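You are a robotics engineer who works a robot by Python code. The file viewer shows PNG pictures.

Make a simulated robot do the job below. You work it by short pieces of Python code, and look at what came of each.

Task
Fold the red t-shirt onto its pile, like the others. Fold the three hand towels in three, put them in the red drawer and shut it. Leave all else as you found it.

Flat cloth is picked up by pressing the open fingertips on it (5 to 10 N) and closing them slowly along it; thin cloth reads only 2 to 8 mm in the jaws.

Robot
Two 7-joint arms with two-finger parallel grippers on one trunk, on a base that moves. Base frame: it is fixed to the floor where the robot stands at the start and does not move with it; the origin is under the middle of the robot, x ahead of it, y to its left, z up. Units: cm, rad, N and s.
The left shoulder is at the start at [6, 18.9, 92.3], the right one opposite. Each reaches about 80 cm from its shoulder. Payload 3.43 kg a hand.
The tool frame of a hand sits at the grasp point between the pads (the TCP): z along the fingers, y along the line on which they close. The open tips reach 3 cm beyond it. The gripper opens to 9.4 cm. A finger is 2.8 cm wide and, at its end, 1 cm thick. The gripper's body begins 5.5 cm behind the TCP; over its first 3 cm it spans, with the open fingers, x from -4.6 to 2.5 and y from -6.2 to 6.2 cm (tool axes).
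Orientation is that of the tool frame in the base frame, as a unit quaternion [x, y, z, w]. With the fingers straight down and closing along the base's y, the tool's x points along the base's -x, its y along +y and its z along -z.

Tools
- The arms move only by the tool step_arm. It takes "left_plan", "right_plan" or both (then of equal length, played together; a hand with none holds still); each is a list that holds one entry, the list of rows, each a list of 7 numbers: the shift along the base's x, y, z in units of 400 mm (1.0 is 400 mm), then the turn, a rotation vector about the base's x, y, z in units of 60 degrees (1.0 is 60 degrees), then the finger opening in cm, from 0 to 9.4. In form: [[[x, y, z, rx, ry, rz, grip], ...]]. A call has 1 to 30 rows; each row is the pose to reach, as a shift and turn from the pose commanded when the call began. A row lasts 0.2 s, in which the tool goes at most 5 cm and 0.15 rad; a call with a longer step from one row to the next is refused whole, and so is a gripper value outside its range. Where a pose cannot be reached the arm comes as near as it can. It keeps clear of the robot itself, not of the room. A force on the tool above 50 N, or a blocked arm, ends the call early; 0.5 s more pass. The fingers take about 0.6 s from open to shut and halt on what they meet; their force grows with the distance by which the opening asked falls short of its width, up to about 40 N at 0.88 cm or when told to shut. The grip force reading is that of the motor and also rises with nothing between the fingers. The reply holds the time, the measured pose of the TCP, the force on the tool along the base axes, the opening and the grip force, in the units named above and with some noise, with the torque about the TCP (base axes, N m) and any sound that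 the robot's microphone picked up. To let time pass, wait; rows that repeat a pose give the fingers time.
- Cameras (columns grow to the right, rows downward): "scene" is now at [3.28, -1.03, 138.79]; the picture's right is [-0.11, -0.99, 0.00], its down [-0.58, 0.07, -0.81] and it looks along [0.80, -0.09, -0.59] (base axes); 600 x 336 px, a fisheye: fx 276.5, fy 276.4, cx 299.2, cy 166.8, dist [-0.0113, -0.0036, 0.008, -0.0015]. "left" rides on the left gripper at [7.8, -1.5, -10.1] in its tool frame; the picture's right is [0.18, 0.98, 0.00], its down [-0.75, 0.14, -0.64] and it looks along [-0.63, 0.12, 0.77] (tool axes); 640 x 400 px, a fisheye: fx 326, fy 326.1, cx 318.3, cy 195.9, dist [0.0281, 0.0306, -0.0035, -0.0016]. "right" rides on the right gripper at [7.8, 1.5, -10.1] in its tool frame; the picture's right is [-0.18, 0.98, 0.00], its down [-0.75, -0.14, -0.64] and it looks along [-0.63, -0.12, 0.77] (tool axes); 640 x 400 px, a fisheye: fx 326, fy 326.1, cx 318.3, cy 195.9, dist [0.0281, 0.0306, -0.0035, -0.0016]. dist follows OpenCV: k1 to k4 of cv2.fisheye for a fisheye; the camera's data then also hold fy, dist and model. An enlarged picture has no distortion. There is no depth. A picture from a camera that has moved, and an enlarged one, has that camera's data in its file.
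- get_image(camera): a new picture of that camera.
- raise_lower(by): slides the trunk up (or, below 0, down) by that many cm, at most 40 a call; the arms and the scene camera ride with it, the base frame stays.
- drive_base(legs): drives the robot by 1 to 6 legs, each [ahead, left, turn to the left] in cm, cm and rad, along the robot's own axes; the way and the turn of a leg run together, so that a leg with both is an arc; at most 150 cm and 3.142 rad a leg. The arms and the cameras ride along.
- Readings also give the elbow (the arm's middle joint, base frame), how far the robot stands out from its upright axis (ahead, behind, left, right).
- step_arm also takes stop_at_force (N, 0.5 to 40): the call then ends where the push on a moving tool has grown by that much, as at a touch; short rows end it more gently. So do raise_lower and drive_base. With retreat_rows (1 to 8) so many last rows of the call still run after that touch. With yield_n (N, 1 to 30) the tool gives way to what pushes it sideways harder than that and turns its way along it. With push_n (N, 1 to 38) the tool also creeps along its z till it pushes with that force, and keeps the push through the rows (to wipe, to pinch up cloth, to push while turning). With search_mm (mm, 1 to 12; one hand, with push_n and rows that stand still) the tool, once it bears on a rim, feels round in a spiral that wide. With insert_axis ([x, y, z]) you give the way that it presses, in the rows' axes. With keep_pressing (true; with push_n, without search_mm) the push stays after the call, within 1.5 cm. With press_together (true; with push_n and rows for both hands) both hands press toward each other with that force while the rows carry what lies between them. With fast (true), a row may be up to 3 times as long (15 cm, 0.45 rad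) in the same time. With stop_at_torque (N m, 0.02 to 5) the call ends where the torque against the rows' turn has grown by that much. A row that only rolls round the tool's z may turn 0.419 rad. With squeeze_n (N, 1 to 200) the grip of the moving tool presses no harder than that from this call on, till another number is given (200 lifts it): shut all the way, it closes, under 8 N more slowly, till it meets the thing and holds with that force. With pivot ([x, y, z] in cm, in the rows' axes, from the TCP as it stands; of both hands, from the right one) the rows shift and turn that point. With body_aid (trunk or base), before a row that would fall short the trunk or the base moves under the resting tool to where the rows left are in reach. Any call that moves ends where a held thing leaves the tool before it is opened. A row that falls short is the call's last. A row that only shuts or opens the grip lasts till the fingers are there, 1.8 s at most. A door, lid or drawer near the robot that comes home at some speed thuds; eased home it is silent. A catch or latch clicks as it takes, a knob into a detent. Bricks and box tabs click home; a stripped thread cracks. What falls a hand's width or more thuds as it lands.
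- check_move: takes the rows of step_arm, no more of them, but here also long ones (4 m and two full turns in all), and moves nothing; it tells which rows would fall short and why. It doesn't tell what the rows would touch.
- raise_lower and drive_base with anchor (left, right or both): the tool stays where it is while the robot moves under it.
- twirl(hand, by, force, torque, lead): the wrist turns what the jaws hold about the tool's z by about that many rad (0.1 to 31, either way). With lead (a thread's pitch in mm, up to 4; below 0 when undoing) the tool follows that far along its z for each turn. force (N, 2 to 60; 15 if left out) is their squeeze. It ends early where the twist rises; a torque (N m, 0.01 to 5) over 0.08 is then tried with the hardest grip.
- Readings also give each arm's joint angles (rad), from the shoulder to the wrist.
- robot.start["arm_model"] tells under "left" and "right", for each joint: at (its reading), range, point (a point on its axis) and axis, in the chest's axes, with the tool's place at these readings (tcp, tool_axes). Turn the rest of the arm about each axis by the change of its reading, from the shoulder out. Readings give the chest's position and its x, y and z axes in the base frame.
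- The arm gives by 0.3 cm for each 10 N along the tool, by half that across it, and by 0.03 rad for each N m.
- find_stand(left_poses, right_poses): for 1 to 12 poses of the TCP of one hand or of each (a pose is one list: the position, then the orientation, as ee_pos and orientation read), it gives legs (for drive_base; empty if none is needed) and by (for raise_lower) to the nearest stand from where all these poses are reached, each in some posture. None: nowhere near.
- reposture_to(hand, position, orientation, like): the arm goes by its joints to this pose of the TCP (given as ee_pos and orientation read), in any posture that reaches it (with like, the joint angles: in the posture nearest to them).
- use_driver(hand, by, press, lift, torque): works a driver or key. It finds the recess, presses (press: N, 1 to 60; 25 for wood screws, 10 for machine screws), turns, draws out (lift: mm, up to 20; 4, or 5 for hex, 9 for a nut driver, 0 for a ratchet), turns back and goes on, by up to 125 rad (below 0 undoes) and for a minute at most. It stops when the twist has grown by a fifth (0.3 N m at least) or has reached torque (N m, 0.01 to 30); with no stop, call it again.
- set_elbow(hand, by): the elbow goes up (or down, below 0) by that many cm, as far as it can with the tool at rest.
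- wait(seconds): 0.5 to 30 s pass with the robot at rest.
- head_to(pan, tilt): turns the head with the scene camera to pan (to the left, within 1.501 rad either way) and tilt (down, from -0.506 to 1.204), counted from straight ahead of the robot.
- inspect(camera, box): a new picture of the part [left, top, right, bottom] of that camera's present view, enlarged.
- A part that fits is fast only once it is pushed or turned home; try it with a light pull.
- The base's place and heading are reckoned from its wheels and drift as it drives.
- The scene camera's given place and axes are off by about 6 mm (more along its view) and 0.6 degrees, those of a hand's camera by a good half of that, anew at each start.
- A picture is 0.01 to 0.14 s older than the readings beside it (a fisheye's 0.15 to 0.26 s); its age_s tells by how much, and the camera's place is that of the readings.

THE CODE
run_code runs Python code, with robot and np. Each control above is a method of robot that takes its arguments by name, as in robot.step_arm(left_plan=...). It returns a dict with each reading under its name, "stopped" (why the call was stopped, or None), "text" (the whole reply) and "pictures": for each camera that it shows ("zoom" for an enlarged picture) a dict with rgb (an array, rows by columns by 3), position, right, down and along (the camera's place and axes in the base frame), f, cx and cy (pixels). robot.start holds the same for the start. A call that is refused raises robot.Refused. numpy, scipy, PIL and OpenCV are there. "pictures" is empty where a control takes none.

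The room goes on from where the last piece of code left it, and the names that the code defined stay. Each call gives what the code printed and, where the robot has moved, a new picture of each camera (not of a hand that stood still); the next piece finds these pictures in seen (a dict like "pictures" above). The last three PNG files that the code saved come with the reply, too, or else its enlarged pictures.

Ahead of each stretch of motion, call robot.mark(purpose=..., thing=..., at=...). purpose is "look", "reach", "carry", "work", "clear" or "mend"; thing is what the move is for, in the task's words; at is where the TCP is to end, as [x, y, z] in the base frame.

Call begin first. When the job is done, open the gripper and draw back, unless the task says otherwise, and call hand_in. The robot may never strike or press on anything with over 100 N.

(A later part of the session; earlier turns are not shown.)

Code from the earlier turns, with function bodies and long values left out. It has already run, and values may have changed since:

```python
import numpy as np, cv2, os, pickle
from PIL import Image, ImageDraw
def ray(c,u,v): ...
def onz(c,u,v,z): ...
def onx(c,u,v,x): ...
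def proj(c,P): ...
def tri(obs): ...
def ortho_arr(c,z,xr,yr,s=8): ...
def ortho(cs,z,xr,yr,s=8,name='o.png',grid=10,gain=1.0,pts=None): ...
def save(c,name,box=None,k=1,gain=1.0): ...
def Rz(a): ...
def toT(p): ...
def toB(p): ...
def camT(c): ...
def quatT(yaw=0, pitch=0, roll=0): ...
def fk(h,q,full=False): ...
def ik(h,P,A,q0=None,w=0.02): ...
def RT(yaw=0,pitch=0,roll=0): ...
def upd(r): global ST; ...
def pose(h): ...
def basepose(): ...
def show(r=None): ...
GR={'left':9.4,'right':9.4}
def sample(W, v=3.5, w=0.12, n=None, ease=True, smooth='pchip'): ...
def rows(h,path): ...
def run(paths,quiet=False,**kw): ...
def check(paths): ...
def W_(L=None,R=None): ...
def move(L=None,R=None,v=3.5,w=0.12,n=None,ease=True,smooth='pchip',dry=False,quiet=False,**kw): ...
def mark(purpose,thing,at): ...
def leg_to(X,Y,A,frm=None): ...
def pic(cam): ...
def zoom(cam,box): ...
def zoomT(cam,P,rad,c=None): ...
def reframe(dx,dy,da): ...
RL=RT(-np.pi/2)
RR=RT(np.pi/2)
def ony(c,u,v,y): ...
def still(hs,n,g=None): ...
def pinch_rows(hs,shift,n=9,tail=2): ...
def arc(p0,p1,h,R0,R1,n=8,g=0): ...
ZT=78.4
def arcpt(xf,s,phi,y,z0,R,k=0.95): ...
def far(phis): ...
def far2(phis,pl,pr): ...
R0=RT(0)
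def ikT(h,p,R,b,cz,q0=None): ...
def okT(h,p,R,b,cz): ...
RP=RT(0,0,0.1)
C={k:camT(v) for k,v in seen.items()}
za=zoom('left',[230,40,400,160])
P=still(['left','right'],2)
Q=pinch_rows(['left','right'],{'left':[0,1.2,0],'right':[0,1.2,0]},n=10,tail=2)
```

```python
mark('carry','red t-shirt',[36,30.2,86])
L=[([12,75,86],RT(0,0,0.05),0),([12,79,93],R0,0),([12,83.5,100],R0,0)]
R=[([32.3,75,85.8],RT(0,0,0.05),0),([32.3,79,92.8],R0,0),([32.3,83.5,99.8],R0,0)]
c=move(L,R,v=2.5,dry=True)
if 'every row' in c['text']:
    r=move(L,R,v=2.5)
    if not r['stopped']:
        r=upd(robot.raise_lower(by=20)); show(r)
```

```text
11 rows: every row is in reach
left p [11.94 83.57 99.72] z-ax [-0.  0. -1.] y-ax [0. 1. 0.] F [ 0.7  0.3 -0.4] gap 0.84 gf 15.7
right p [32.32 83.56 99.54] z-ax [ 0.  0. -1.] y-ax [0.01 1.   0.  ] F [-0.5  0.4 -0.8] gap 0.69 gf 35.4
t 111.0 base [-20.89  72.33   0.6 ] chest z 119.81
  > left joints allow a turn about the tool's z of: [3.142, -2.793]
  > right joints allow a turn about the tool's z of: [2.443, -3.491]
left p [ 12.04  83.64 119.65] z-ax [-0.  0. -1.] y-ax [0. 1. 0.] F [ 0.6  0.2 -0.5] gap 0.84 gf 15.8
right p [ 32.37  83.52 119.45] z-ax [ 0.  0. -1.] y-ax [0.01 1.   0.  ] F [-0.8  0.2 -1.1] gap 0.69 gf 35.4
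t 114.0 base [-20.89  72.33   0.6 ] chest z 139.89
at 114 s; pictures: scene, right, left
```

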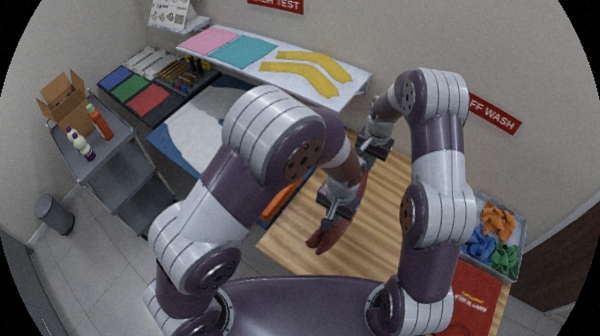

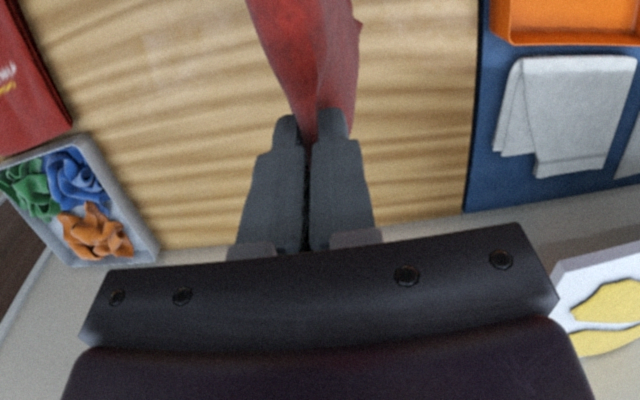

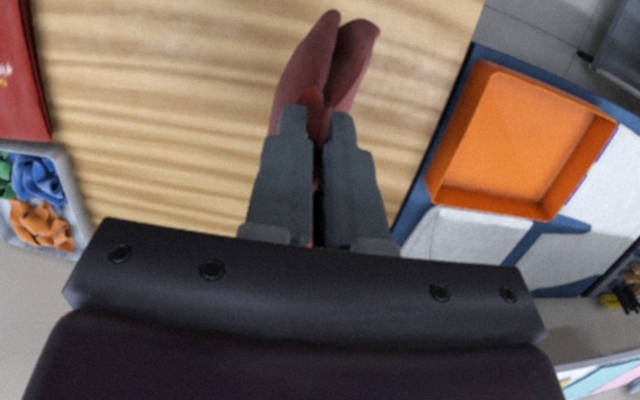

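```python
b=basepose();pl,Rl=pose('left');pr,Rr=pose('right')
m0=(pl+pr)/2;m1=np.array([b[0],b[1],0])+Rz(b[2])@np.array([27,0,119.8]);dth=-(np.pi/2-b[2])
L=[];R=[]
for u in np.linspace(0,1,5)[1:]:
    m=m0+(m1-m0)*u;M=Rz(dth*u)
    L.append((m+M@np.array([-10.17,0,0.1]),M@R0,0));R.append((m+M@np.array([10.17,0,-0.1]),M@R0,0))
c=move(L,R,v=2.5,w=0.09,dry=True)
if 'every row' in c['text']:
    r=move(L,R,v=2.5,w=0.09,quiet=True)
    if not r['stopped']:
        r=upd(robot.drive_base(legs=[leg_to(-26.5,20.1,0)])); show(r)
        r=upd(robot.head_to(pan=0,tilt=1.15))
```

```text
13 rows: every row is in reach
left p [  0.12  30.41 119.94] z-ax [-0. -0. -1.] y-ax [ 1.   -0.01 -0.  ] F [ 0.7 -0.2 -0.6] gap 0.8 gf 15.4
right p [  0.05  10.09 119.73] z-ax [-0. -0. -1.] y-ax [ 1. -0. -0.] F [-0.1  0.5 -1. ] gap 0.65 gf 34.3
t 123.4 base [-26.86  20.18  -0.01] chest z 139.48
at 125 s; pictures: scene, right, left
```

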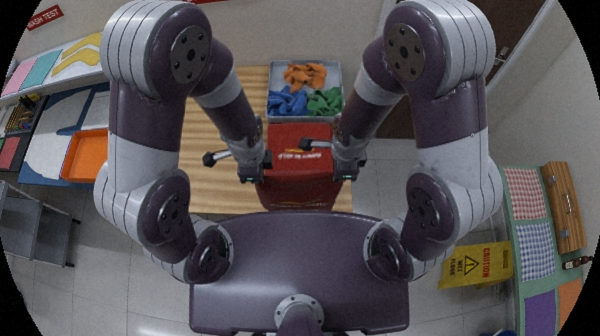

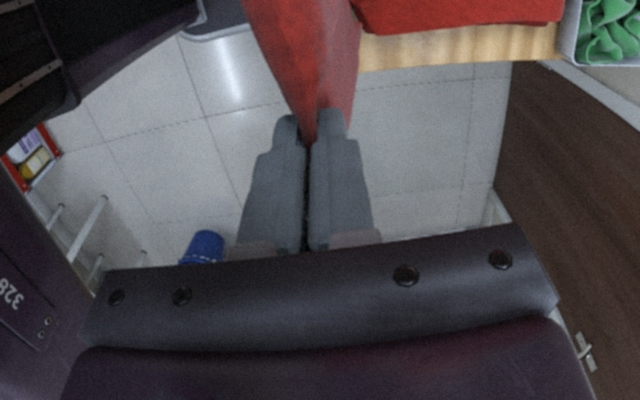

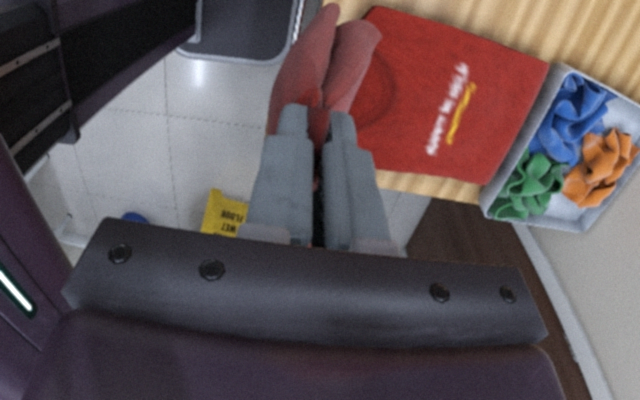

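```python
C={k:camT(v) for k,v in seen.items()}
zs=zoom('scene',[240,110,365,220])
save(zs,'a.png',gain=1.5)
ortho(C['left'],82.4,(-10,50),(-5,45),s=12,name='b.png',grid=5)
zt=zoom('scene',[255,50,355,150])
ortho(zt,82.4,(15,80),(-5,45),s=12,name='c.png',grid=5)
print([onz(C['left'],u,v,82.4) for u,v in [(549,63),(486,184),(376,8)]])
print([onz(C['right'],u,v,82.4) for u,v in [(563,20),(364,33)]],onz(C['right'],360,71,ZT),onz(C['right'],555,60,ZT))
```

```text
[array([38.13, 33.99, 82.4 ]), array([38.04,  7.78, 82.4 ]), array([ 7.35, 33.61, 82.4 ])]
[array([38.35,  7.03, 82.4 ]), array([ 5.75,  6.96, 82.4 ])] [ 4.68 -0.11 78.4 ] [40.82 -1.21 78.4 ]
at 128 s; pictures: a.png, b.png, c.png
```

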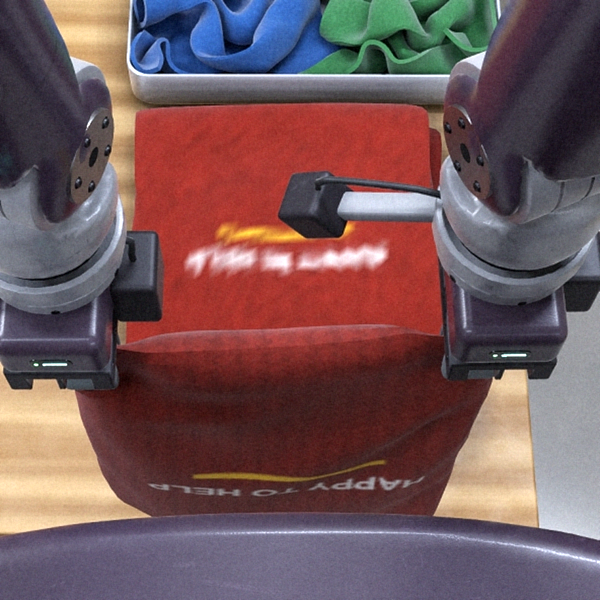

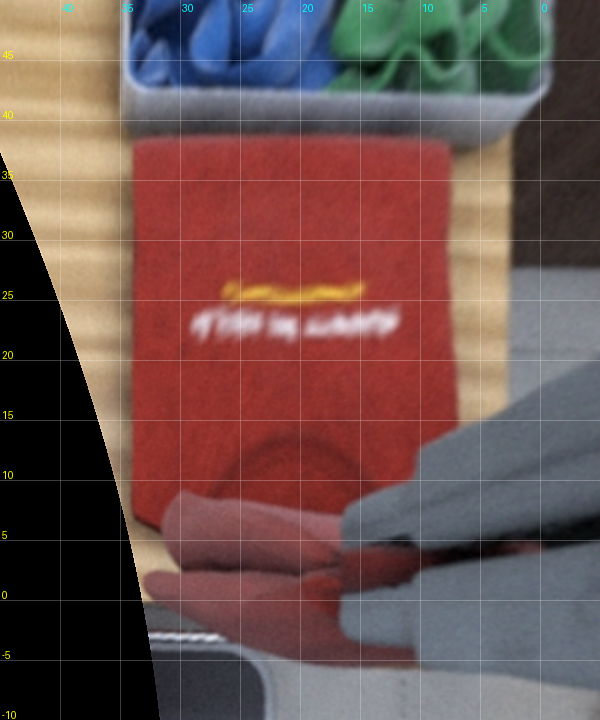

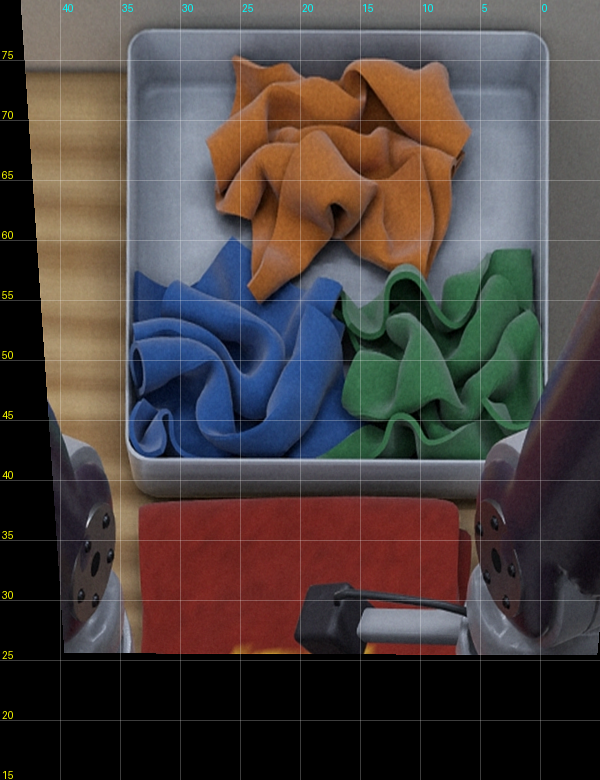

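```python
def lay(pts):
    L=[];R=[]
    for x,z,pt in pts:
        M=RT(-np.pi/2,pt);t=3*M[:,2]
        L.append((np.array([x,30.5,z+0.1])-t,M,0));R.append((np.array([x,10.15,z-0.1])-t,M,0))
    return L,R
L,R=lay([(4,114.6,0),(10,110.3,0),(20,101,-0.05)])
c=move(L,R,v=2.2,dry=True)
if 'every row' in c['text']:
    r=move(L,R,v=2.2)
    zs=zoom('scene',[240,100,365,220]);save(zs,'a.png',gain=1.5)
```

```text
14 rows: every row is in reach
left p [ 20.16  30.43 104.09] z-ax [-0.05  0.   -1.  ] y-ax [ 1.   -0.   -0.05] F [ 0.2 -0.5 -0.2] gap 0.8 gf 14.8
right p [ 20.15  10.15 103.85] z-ax [-0.05 -0.   -1.  ] y-ax [ 1.   -0.   -0.05] F [ 0.1  0.3 -0.3] gap 0.65 gf 33.7
t 131.0 base [-26.88  20.16  -0.01] chest z 139.13
  > left joints allow a turn about the tool's z of: [1.571, -4.363]
  > right joints allow a turn about the tool's z of: [1.222, -4.712]
at 132 s; pictures: scene, right, left, a.png
```

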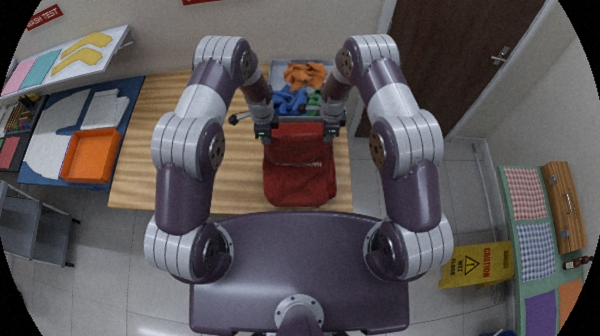

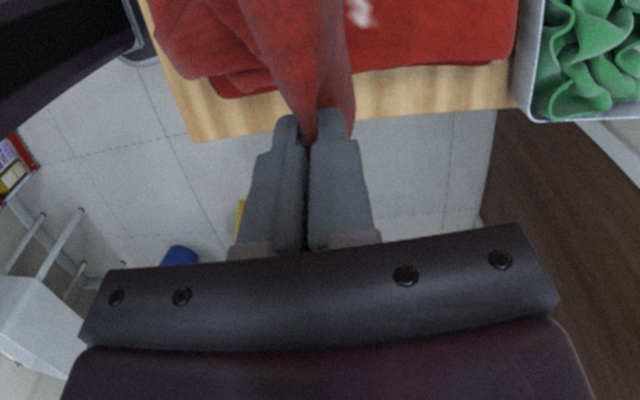

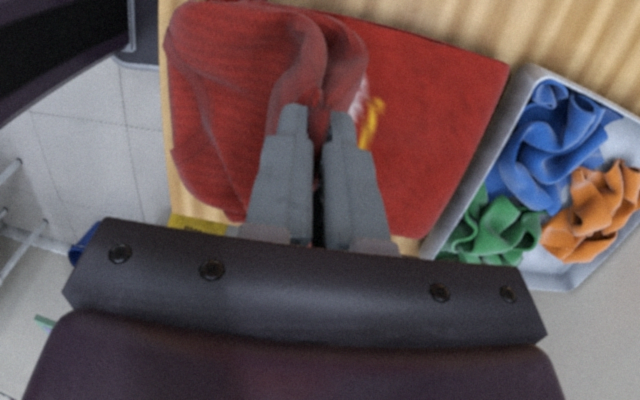

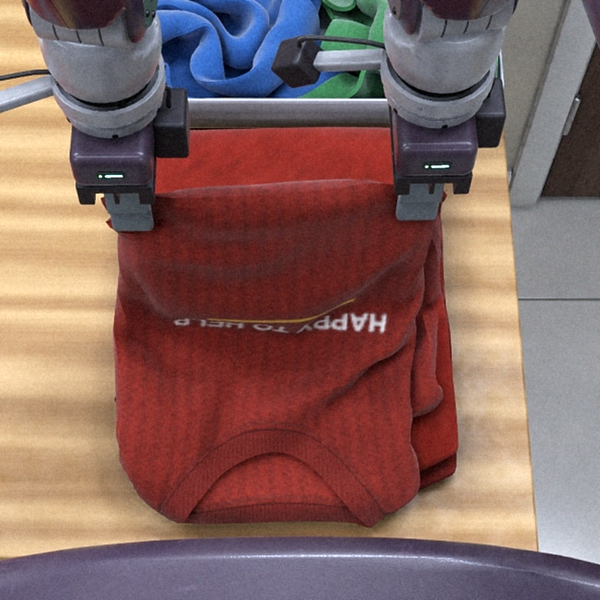

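```python
ortho(zs,83.5,(-5,45),(-5,45),s=14,name='b.png',grid=5,gain=1.4)
r=upd(robot.raise_lower(by=-18,anchor='both'))
r=upd(robot.drive_base(legs=[leg_to(-13,20.2,0)],anchor='both')); show(r)
L,R=lay([(28,94,-0.15),(33.5,88,-0.28),(35.6,85.0,-0.35)])
c=move(L,R,v=2.2,dry=True)
```

```text
left p [ 20.36  30.48 104.1 ] z-ax [-0.05  0.   -1.  ] y-ax [ 1.    0.   -0.05] F [ 0.3 -0.5 -0.7] gap 0.8 gf 15.3
right p [ 20.35  10.14 103.86] z-ax [-0.06 -0.   -1.  ] y-ax [ 1.   -0.   -0.06] F [0.1 0.3 0.1] gap 0.65 gf 34.0
t 142.0 base [-12.45  20.02  -0.  ] chest z 121.77
13 rows: left hand would fall short: row 13 (row 13: joint 6 at its end (1 is at the shoulder); short by 0.6 cm and 0.017 rad; no clear posture reaches the last pose from here; it does with the base 10.0 cm ahead and 0.0 to the left; it does with the tool turned by [0.122, -0.227, -0.07] rad about the base axes; with body_aid the robot looks for a place from which the rows are in reach)
right hand would fall short: row 13 (row 13: joint 6 at its end (1 is at the shoulder); short by 0.6 cm and 0.017 rad; no clear posture reaches the last pose from here; it does with the base 10.0 cm ahead and 0.0 to the left; it does with the tool turned by [0.244, -0.052, -0.087] rad about the base axes; with body_aid the robot looks for a place from which the rows are in reach)
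at 142 s; pictures: scene, b.png
```

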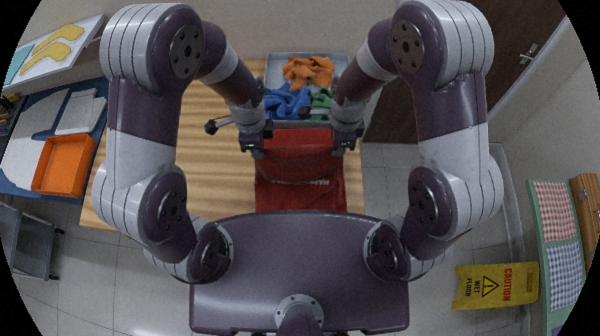

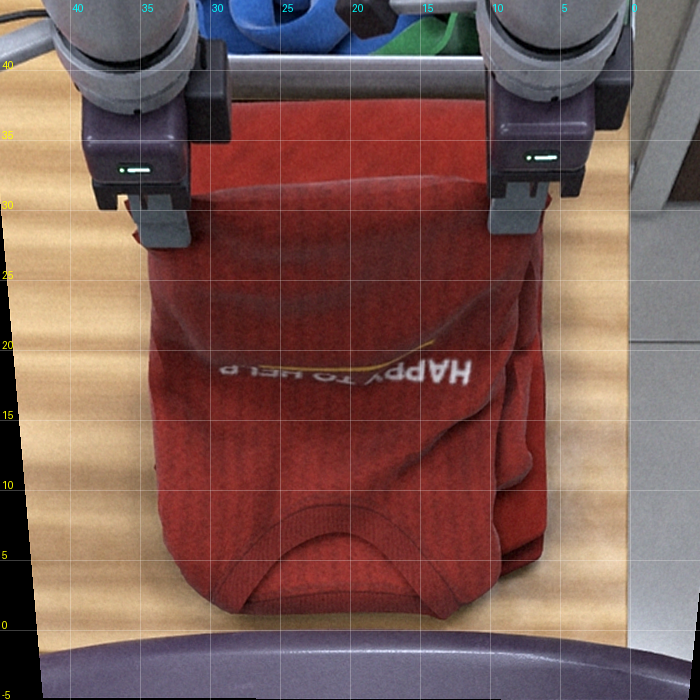

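```python
L,R=lay([(28,94.5,-0.12),(33.5,88.5,-0.22),(35.8,85.2,-0.28)])
c=move(L,R,v=2.2,dry=True)
if 'every row' in c['text']:
    r=move(L,R,v=2.2)
    zs=zoom('scene',[235,110,375,220]);save(zs,'a.png',gain=1.5)
```

```text
13 rows: every row is in reach
left p [36.55 30.53 88.18] z-ax [-0.27  0.   -0.96] y-ax [ 0.96 -0.   -0.27] F [-0.2 -0.9 -0.9] gap 0.82 gf 15.5
right p [36.57 10.16 87.95] z-ax [-0.28 -0.   -0.96] y-ax [ 0.96 -0.   -0.28] F [-0.4  0.2 -0.2] gap 0.65 gf 34.2
t 145.4 base [-12.47  20.02  -0.  ] chest z 121.76
  > left joints allow a turn about the tool's z of: [1.571, -4.363]
  > right joints allow a turn about the tool's z of: [1.222, -4.712]
at 146 s; pictures: scene, right, left, a.png
```

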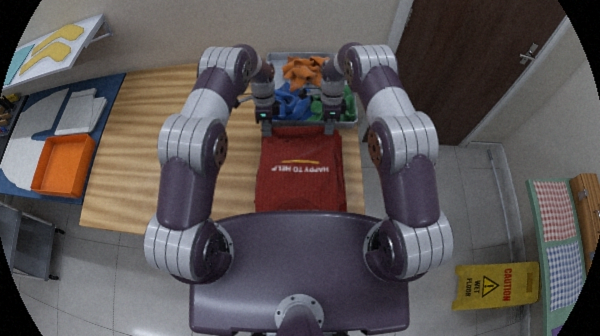

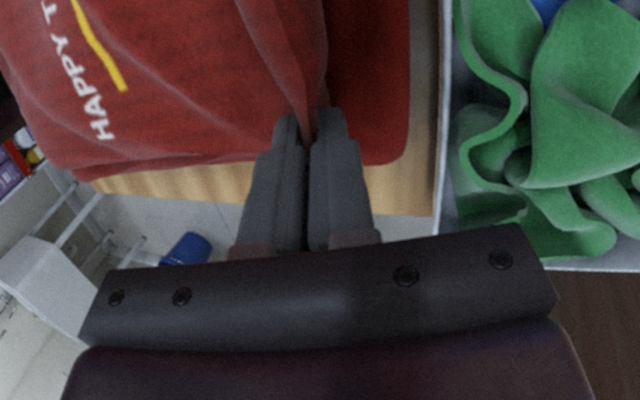

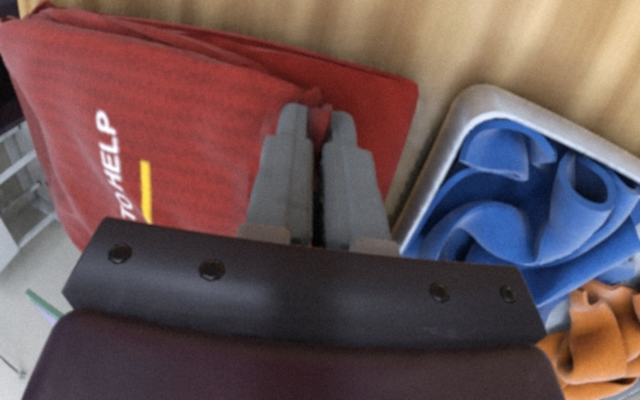

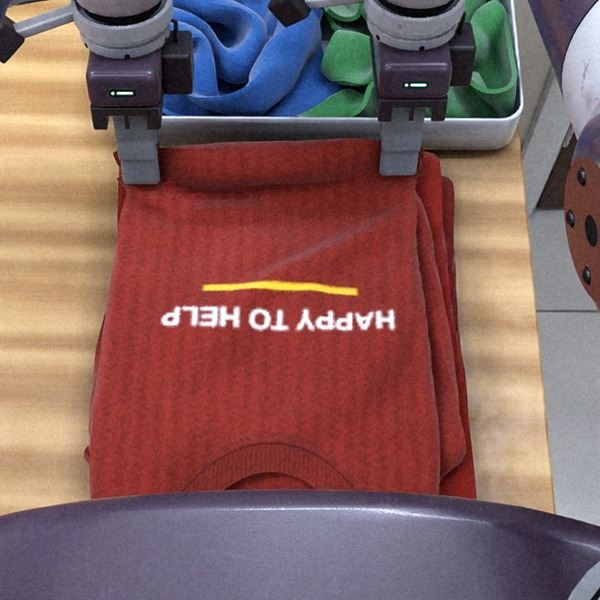

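```python
show()
zs=zoom('scene',[235,110,375,220])
ortho(zs,84.5,(0,50),(-5,45),s=14,name='b.png',grid=5,gain=1.4)
C={k:pic(k) for k in ('left','right')}
print([onz(C['left'],u,v,82.4) for u,v in [(417,85),(398,165)]],[onz(C['right'],u,v,82.4) for u,v in [(409,100),(395,160)]])
za=zoom('left',[0,0,330,130]);save(za,'a.png',gain=1.4)
```

```text
left p [36.55 30.53 88.18] z-ax [-0.27  0.   -0.96] y-ax [ 0.96 -0.   -0.27] F [-0.2 -0.9 -0.9] gap 0.82 gf 15.5
right p [36.57 10.16 87.95] z-ax [-0.28 -0.   -0.96] y-ax [ 0.96 -0.   -0.28] F [-0.4  0.2 -0.2] gap 0.65 gf 34.2
t 145.4 base [-12.47  20.02  -0.  ] chest z 121.76
[array([39.32, 33.92, 82.4 ]), array([39.84, 29.23, 82.4 ])] [array([39.77, 11.11, 82.4 ]), array([38.88,  7.52, 82.4 ])]
at 151 s; pictures: b.png, a.png
```

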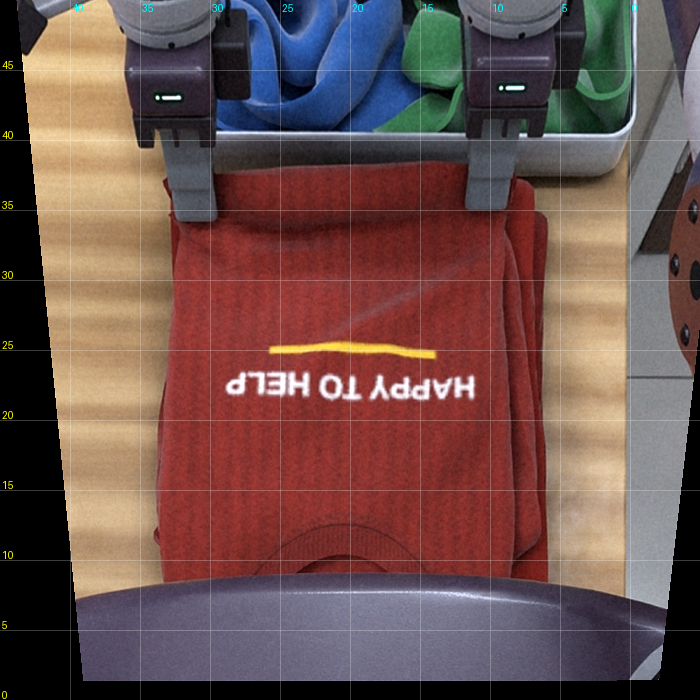

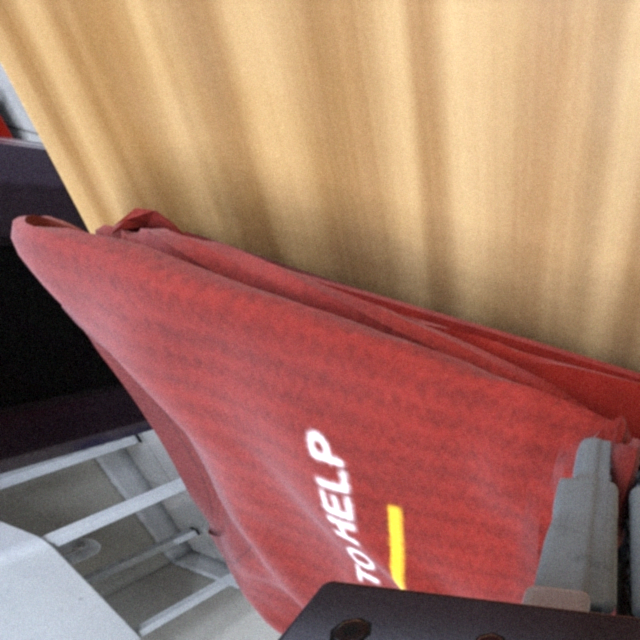

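```python
mark('clear','red t-shirt',[37,30.5,97])
def both(pts):
    L=[];R=[]
    for x,z,pt,g in pts:
        M=RT(-np.pi/2,pt);t=3*M[:,2]
        L.append((np.array([x,30.5,z+0.1])-t,M,g));R.append((np.array([x,10.15,z-0.1])-t,M,g))
    return L,R
L,R=both([(36.7,85.5,-0.22,2.8),(38.6,87.2,-0.1,3.2),(39,93,0,4)])
c=move(L,R,v=1.5,dry=True)
if 'every row' in c['text']:
    r=move(L,R,v=1.5)
    zs=zoom('scene',[235,100,375,220]);save(zs,'a.png',gain=1.5)
```

```text
9 rows: every row is in reach
left p [39.06 30.43 96.05] z-ax [-0.01 -0.   -1.  ] y-ax [ 1.    0.   -0.01] F [ 0.3 -0.2 -0.2] gap 3.82 gf 0.1
right p [39.1  10.13 95.88] z-ax [-0.    0.01 -1.  ] y-ax [ 1.  0. -0.] F [ 0.1 -0.1 -0.2] gap 4.07 gf 0.1
t 154.1 base [-12.47  20.02  -0.  ] chest z 121.76
  > left joints allow a turn about the tool's z of: [1.571, -4.363]
  > right joints allow a turn about the tool's z of: [1.222, -4.712]
at 154 s; pictures: scene, right, left, a.png
```

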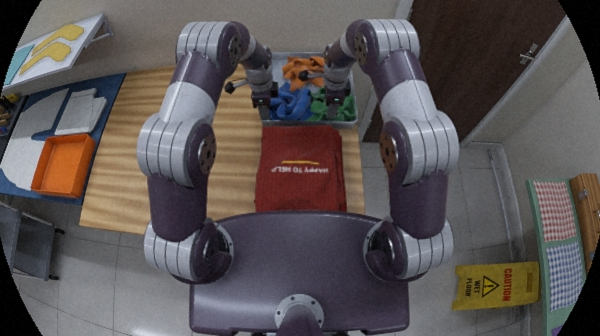

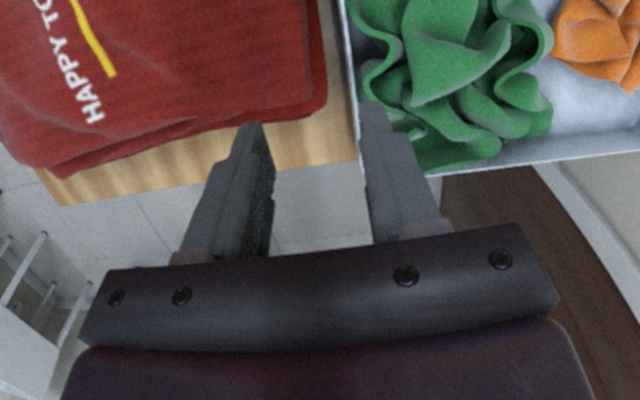

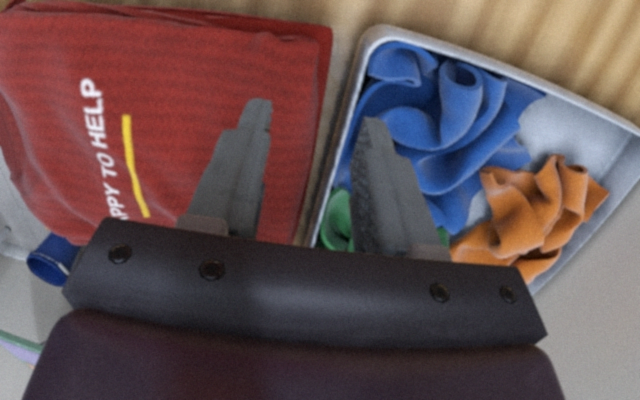

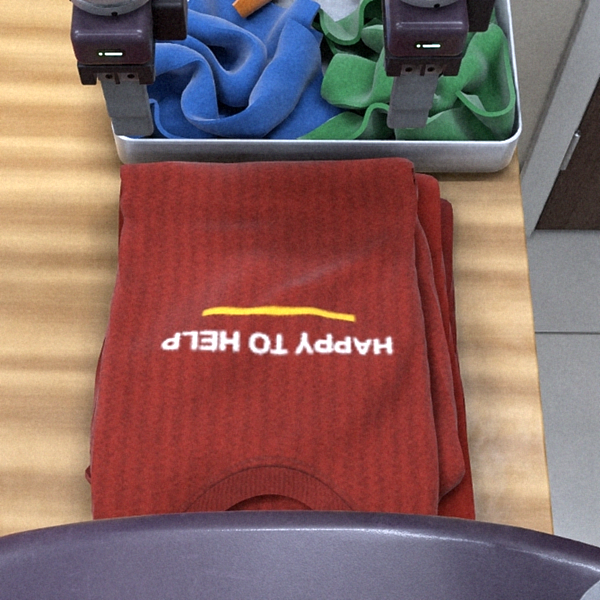

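```python
tl=zoom('left',[330,20,620,290]);save(tl,'a.png',gain=1.3)
tr=zoom('right',[335,0,640,200]);save(tr,'b.png',gain=1.3)
ts=zoom('scene',[258,45,362,130]);save(ts,'c.png',gain=1.4)
```

```text
at 154 s; pictures: a.png, b.png, c.png
```

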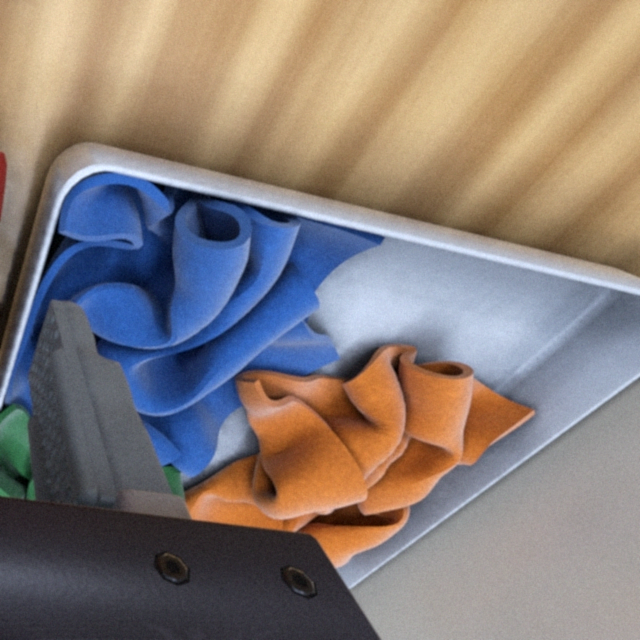

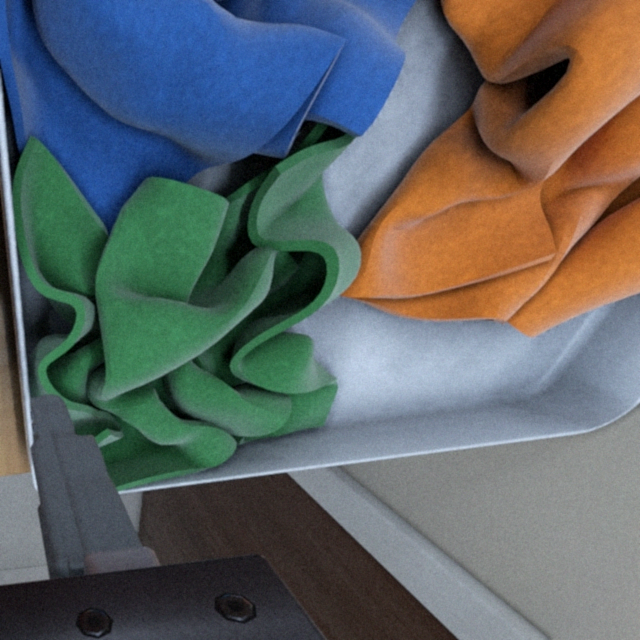

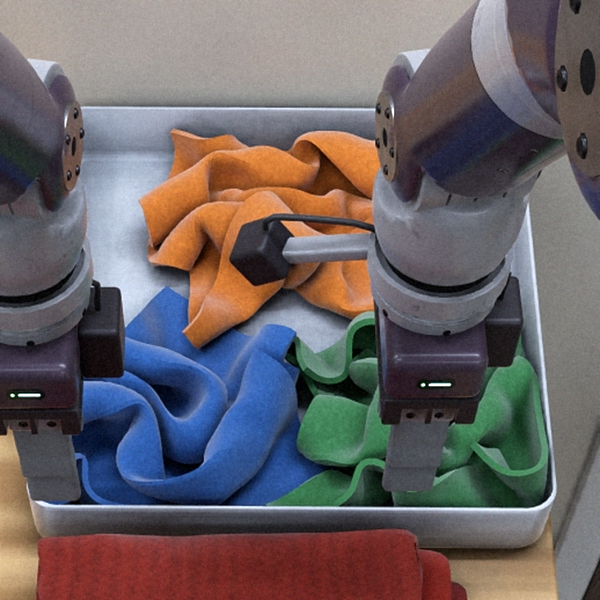

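```python
save(zt,'a.png',box=(60,50,540,420),k=2.2,gain=1.4)
tl2=zoom('left',[350,30,550,250]);save(tl2,'b.png',gain=1.4)
ts2=zoom('scene',[266,85,320,125]);save(ts2,'c.png',gain=1.5)
```

```text
at 154 s; pictures: a.png, b.png, c.png
```

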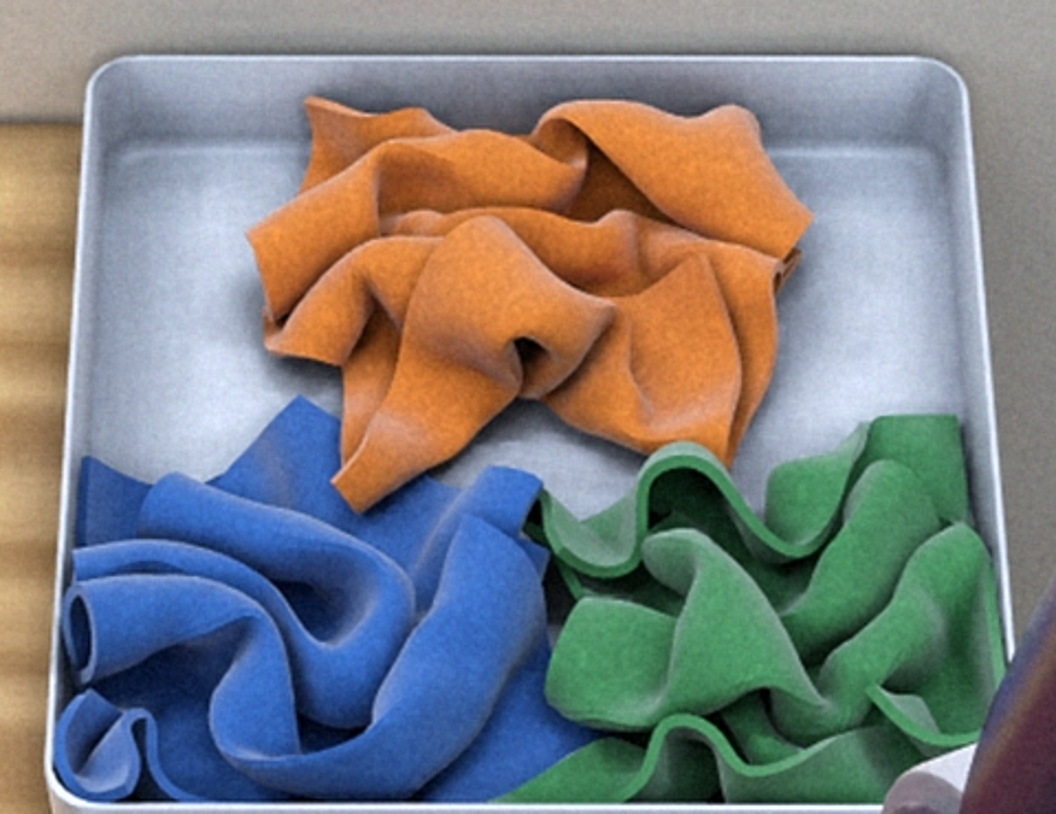

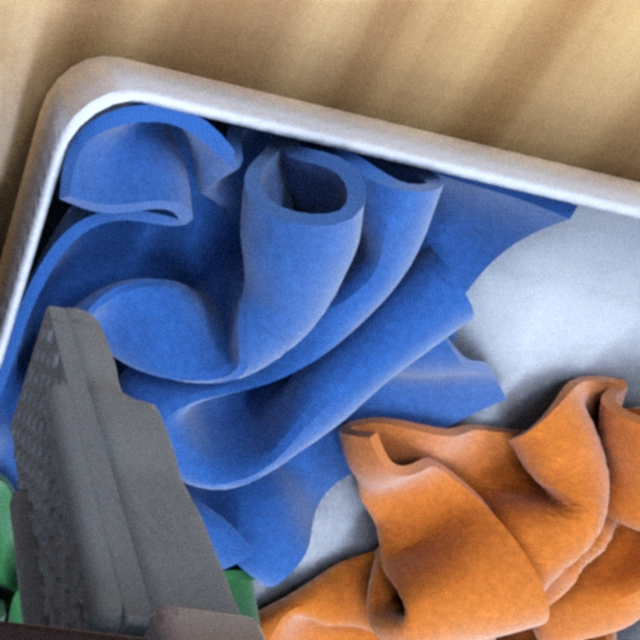

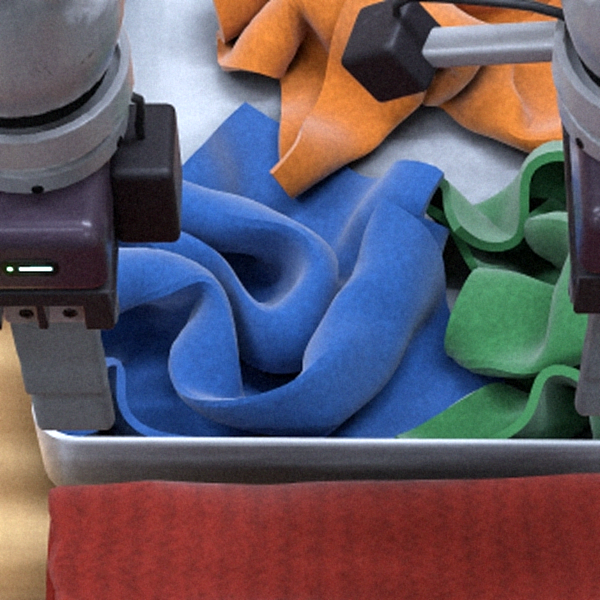

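```python
def zc(u,v): return (zt,60+u/2.2,50+v/2.2)
def T(n,*o):
    P,e=tri(list(o));print(n,P,e);return P
T('orange NL a',(tl2,340,430),(ts2,297,197));T('orange NL a2',(tl2,340,430),(ts2,271,171))
T('orange NL b',(tl2,378,435),(ts2,271,171));T('orange NL b2',(tl2,378,435),(ts2,297,197))
T('orange FL',(tl,535,411),(ts,171,129))
T('orange NR',(tr,345,296),zc(730,468));T('orange NR',(tr,345,296),(tl,186,497))
T('blue far pt',(tl2,503,398),(ts2,246,102))
T('blue FR',(tr,403,55),(ts2,444,172));T('blue FR2',(tr,360,135),(ts2,444,172));T('blue FR3',(tr,403,55),(ts2,398,160))
T('green NL',(tr,33,138),(ts2,398,437))
T('green FR',(tr,335,385),zc(875,418));T('green FR2',(tr,325,425),zc(958,418))
T('tray rim NL',(tl2,75,72),(ts2,42,435))
```

```text
orange NL a [57.87 22.92 79.21] [0.24, 0.24]
orange NL a2 [56.66 24.1  81.67] [0.29, 0.29]
orange NL b [57.93 24.11 81.12] [0.33, 0.33]
orange NL b2 [59.09 22.97 78.79] [0.92, 0.92]
orange FL [76.72 25.44 81.59] [0.28, 0.28]
orange NR [59.78  8.92 79.34] [0.41, 0.41]
orange NR [62.73  7.62 76.32] [0.19, 0.19]
blue far pt [63.96 25.53 78.87] [0.29, 0.29]
blue FR [52.34 17.3  88.12] [1.08, 1.08]
blue FR2 [56.84 16.12 81.76] [0.06, 0.06]
blue FR3 [57.4  18.29 81.96] [0.08, 0.08]
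green NL [43.01 18.5  80.93] [0.2, 0.2]
green FR [61.08  3.44 80.02] [0.04, 0.04]
green FR2 [61.89  0.05 79.24] [0.09, 0.09]
tray rim NL [42.42 34.12 81.58] [0.34, 0.34]
at 154 s; pictures: none, as the robot has not moved
```

```python
mark('reach','orange hand towel',[57,24,92])
r=upd(robot.drive_base(legs=[leg_to(3,18,0)]),)
L=[([55.5,27,94.5],RL,4),([56.5,26,93],RL,4)];R=[([56,7,95],RT(0),4),([59,7.5,93],RR,4)]
c=move(L,R,dry=True)
if 'every row' in c['text']: r=move(L,R)
```

```text
29 rows: every row is in reach
left p [56.38 26.06 93.09] z-ax [ 0. -0. -1.] y-ax [1. 0. 0.] F [0.3 0.2 0. ] gap 3.82 gf 0.0
right p [58.92  7.55 93.06] z-ax [-0.01  0.   -1.  ] y-ax [-1.    0.    0.01] F [0.1 0.3 0.2] gap 4.07 gf 0.2
t 162.1 base [ 3.   17.92  0.01] chest z 121.76
  > left joints allow a turn about the tool's z of: [1.571, -4.363]
  > right joints allow a turn about the tool's z of: [4.363, -1.571]
at 162 s; pictures: scene, right, left
```

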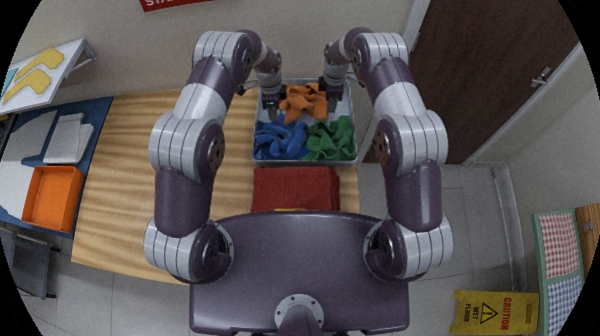

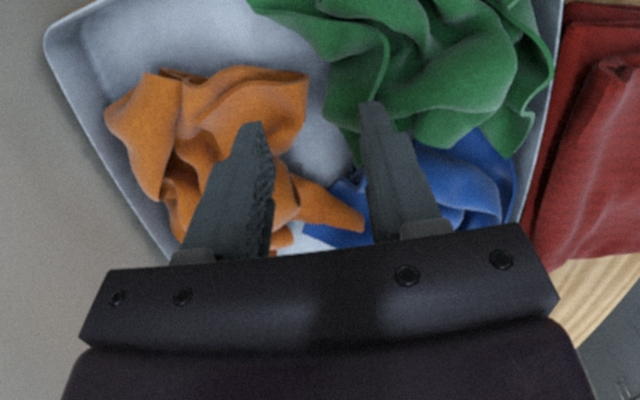

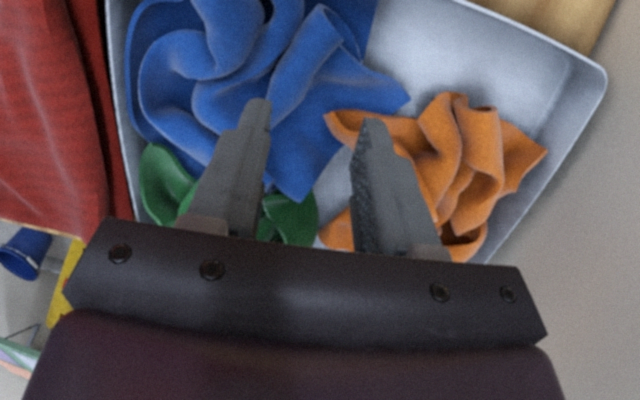

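```python
ul=zoom('left',[290,70,450,260]);save(ul,'a.png',gain=1.4)
ur=zoom('right',[200,50,390,260]);save(ur,'b.png',gain=1.4)
us=zoom('scene',[250,75,362,168]);save(us,'c.png',gain=1.4)
```

```text
at 162 s; pictures: a.png, b.png, c.png
```

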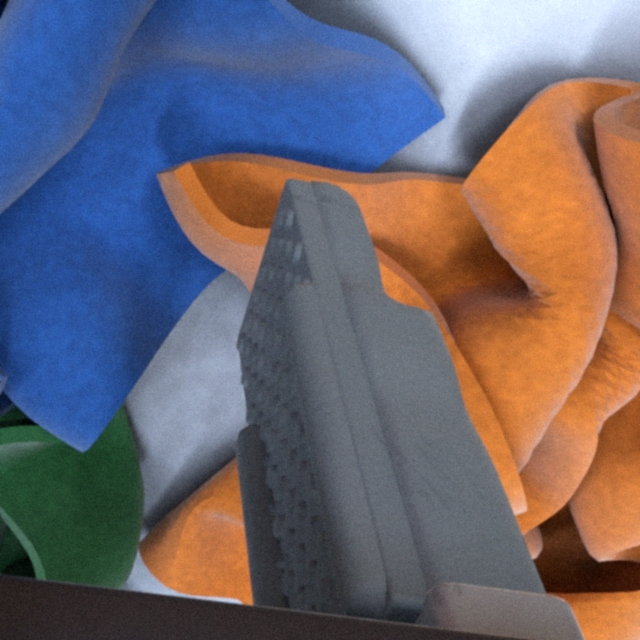

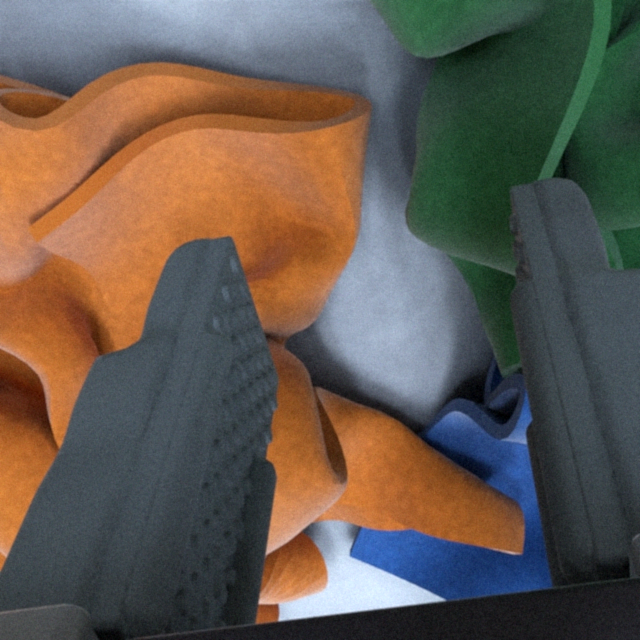

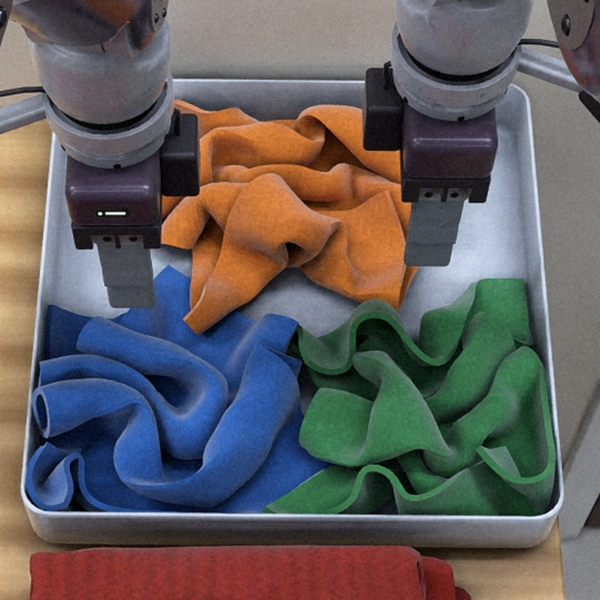

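```python
T('c1',(ul,524,510),(us,338,222));T('c1r',(ul,524,510),(ur,344,482))
T('c2',(ur,33,228),(us,378,192));T('c2l',(ur,33,228),(ul,538,552))
T('blue far pt',(ul,444,116),(ur,352,555));T('blue far pt s',(ul,444,116),(us,170,266))
T('tip',(ul,158,174),(ur,522,552));T('tip s',(ul,158,174),(us,183,318))
us2=zoom('scene',[285,90,332,137]);save(us2,'a.png',gain=1.4)
ul2=zoom('left',[380,150,490,260]);save(ul2,'b.png',gain=1.4)
ur2=zoom('right',[140,60,260,180]);save(ur2,'c.png',gain=1.4)
```

```text
c1 [70.89 12.46 77.46] [1.84, 1.84]
c1r [64.78 17.83 84.36] [2.98, 2.98]
c2 [69.85  9.56 79.09] [0.23, 0.23]
c2l [72.09 10.49 77.97] [1.72, 1.72]
blue far pt [64.11 25.12 78.45] [0.3, 0.3]
blue far pt s [64.47 25.03 77.91] [0.18, 0.18]
tip [57.29 23.4  81.01] [0.02, 0.02]
tip s [57.22 23.77 81.81] [0.01, 0.01]
at 162 s; pictures: a.png, b.png, c.png
```

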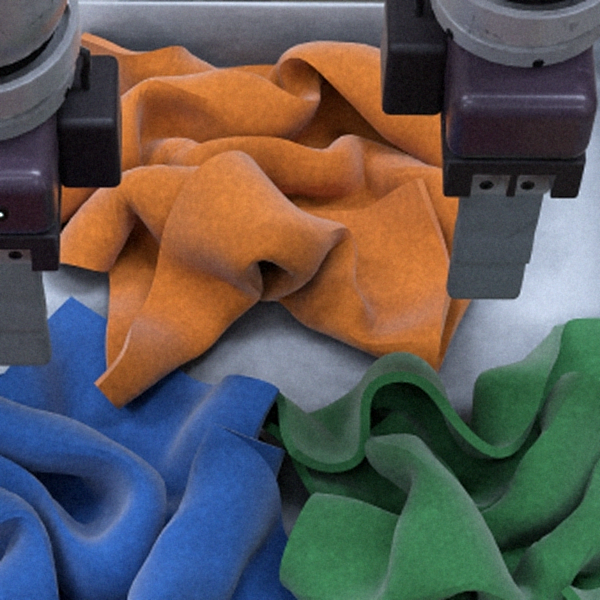

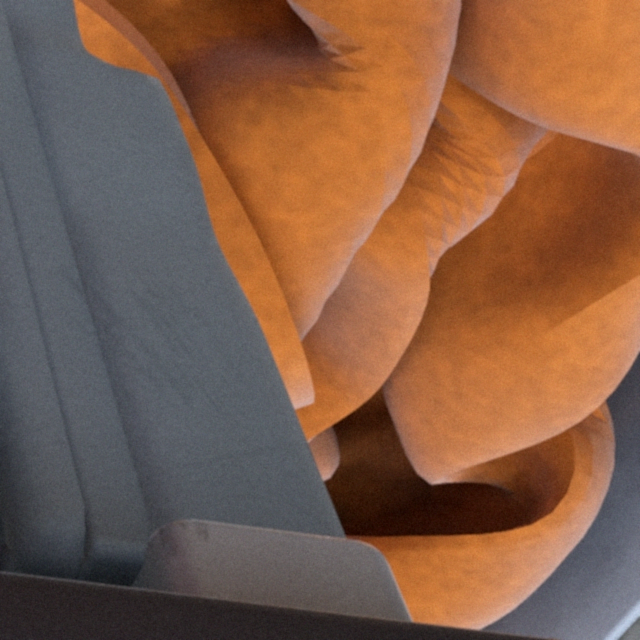

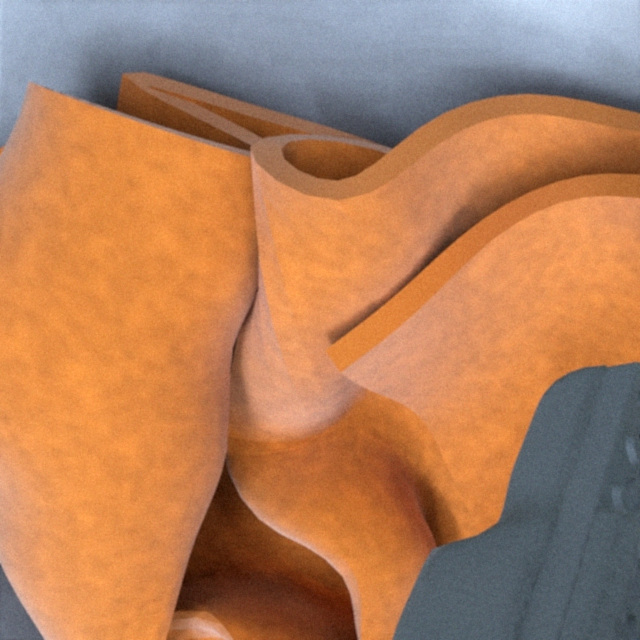

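```python
def epi(c1,u,v,c2,name,zs=(79,80,81,82,83,84,85,86),gain=1.4):
    I=Image.fromarray(np.clip(c2['rgb']*gain,0,255).astype(np.uint8));D=ImageDraw.Draw(I)
    for z in zs:
        P=onz(c1,u,v,z);a,b=proj(c2,P);D.ellipse([a-2,b-2,a+2,b+2],fill=(0,255,0));D.text((a+4,b-5),'%g'%z,fill=(255,255,255))
    I.save(name)
epi(ul2,312,405,us2,'a.png')
epi(us2,345,232,ur,'b.png')
epi(ul2,312,405,tl2,'c.png')
print(onz(ul2,312,405,84),onz(us2,345,232,84))
```

```text
[68.61 17.06 84.  ] [63.52 12.89 84.  ]
at 162 s; pictures: a.png, b.png, c.png
```

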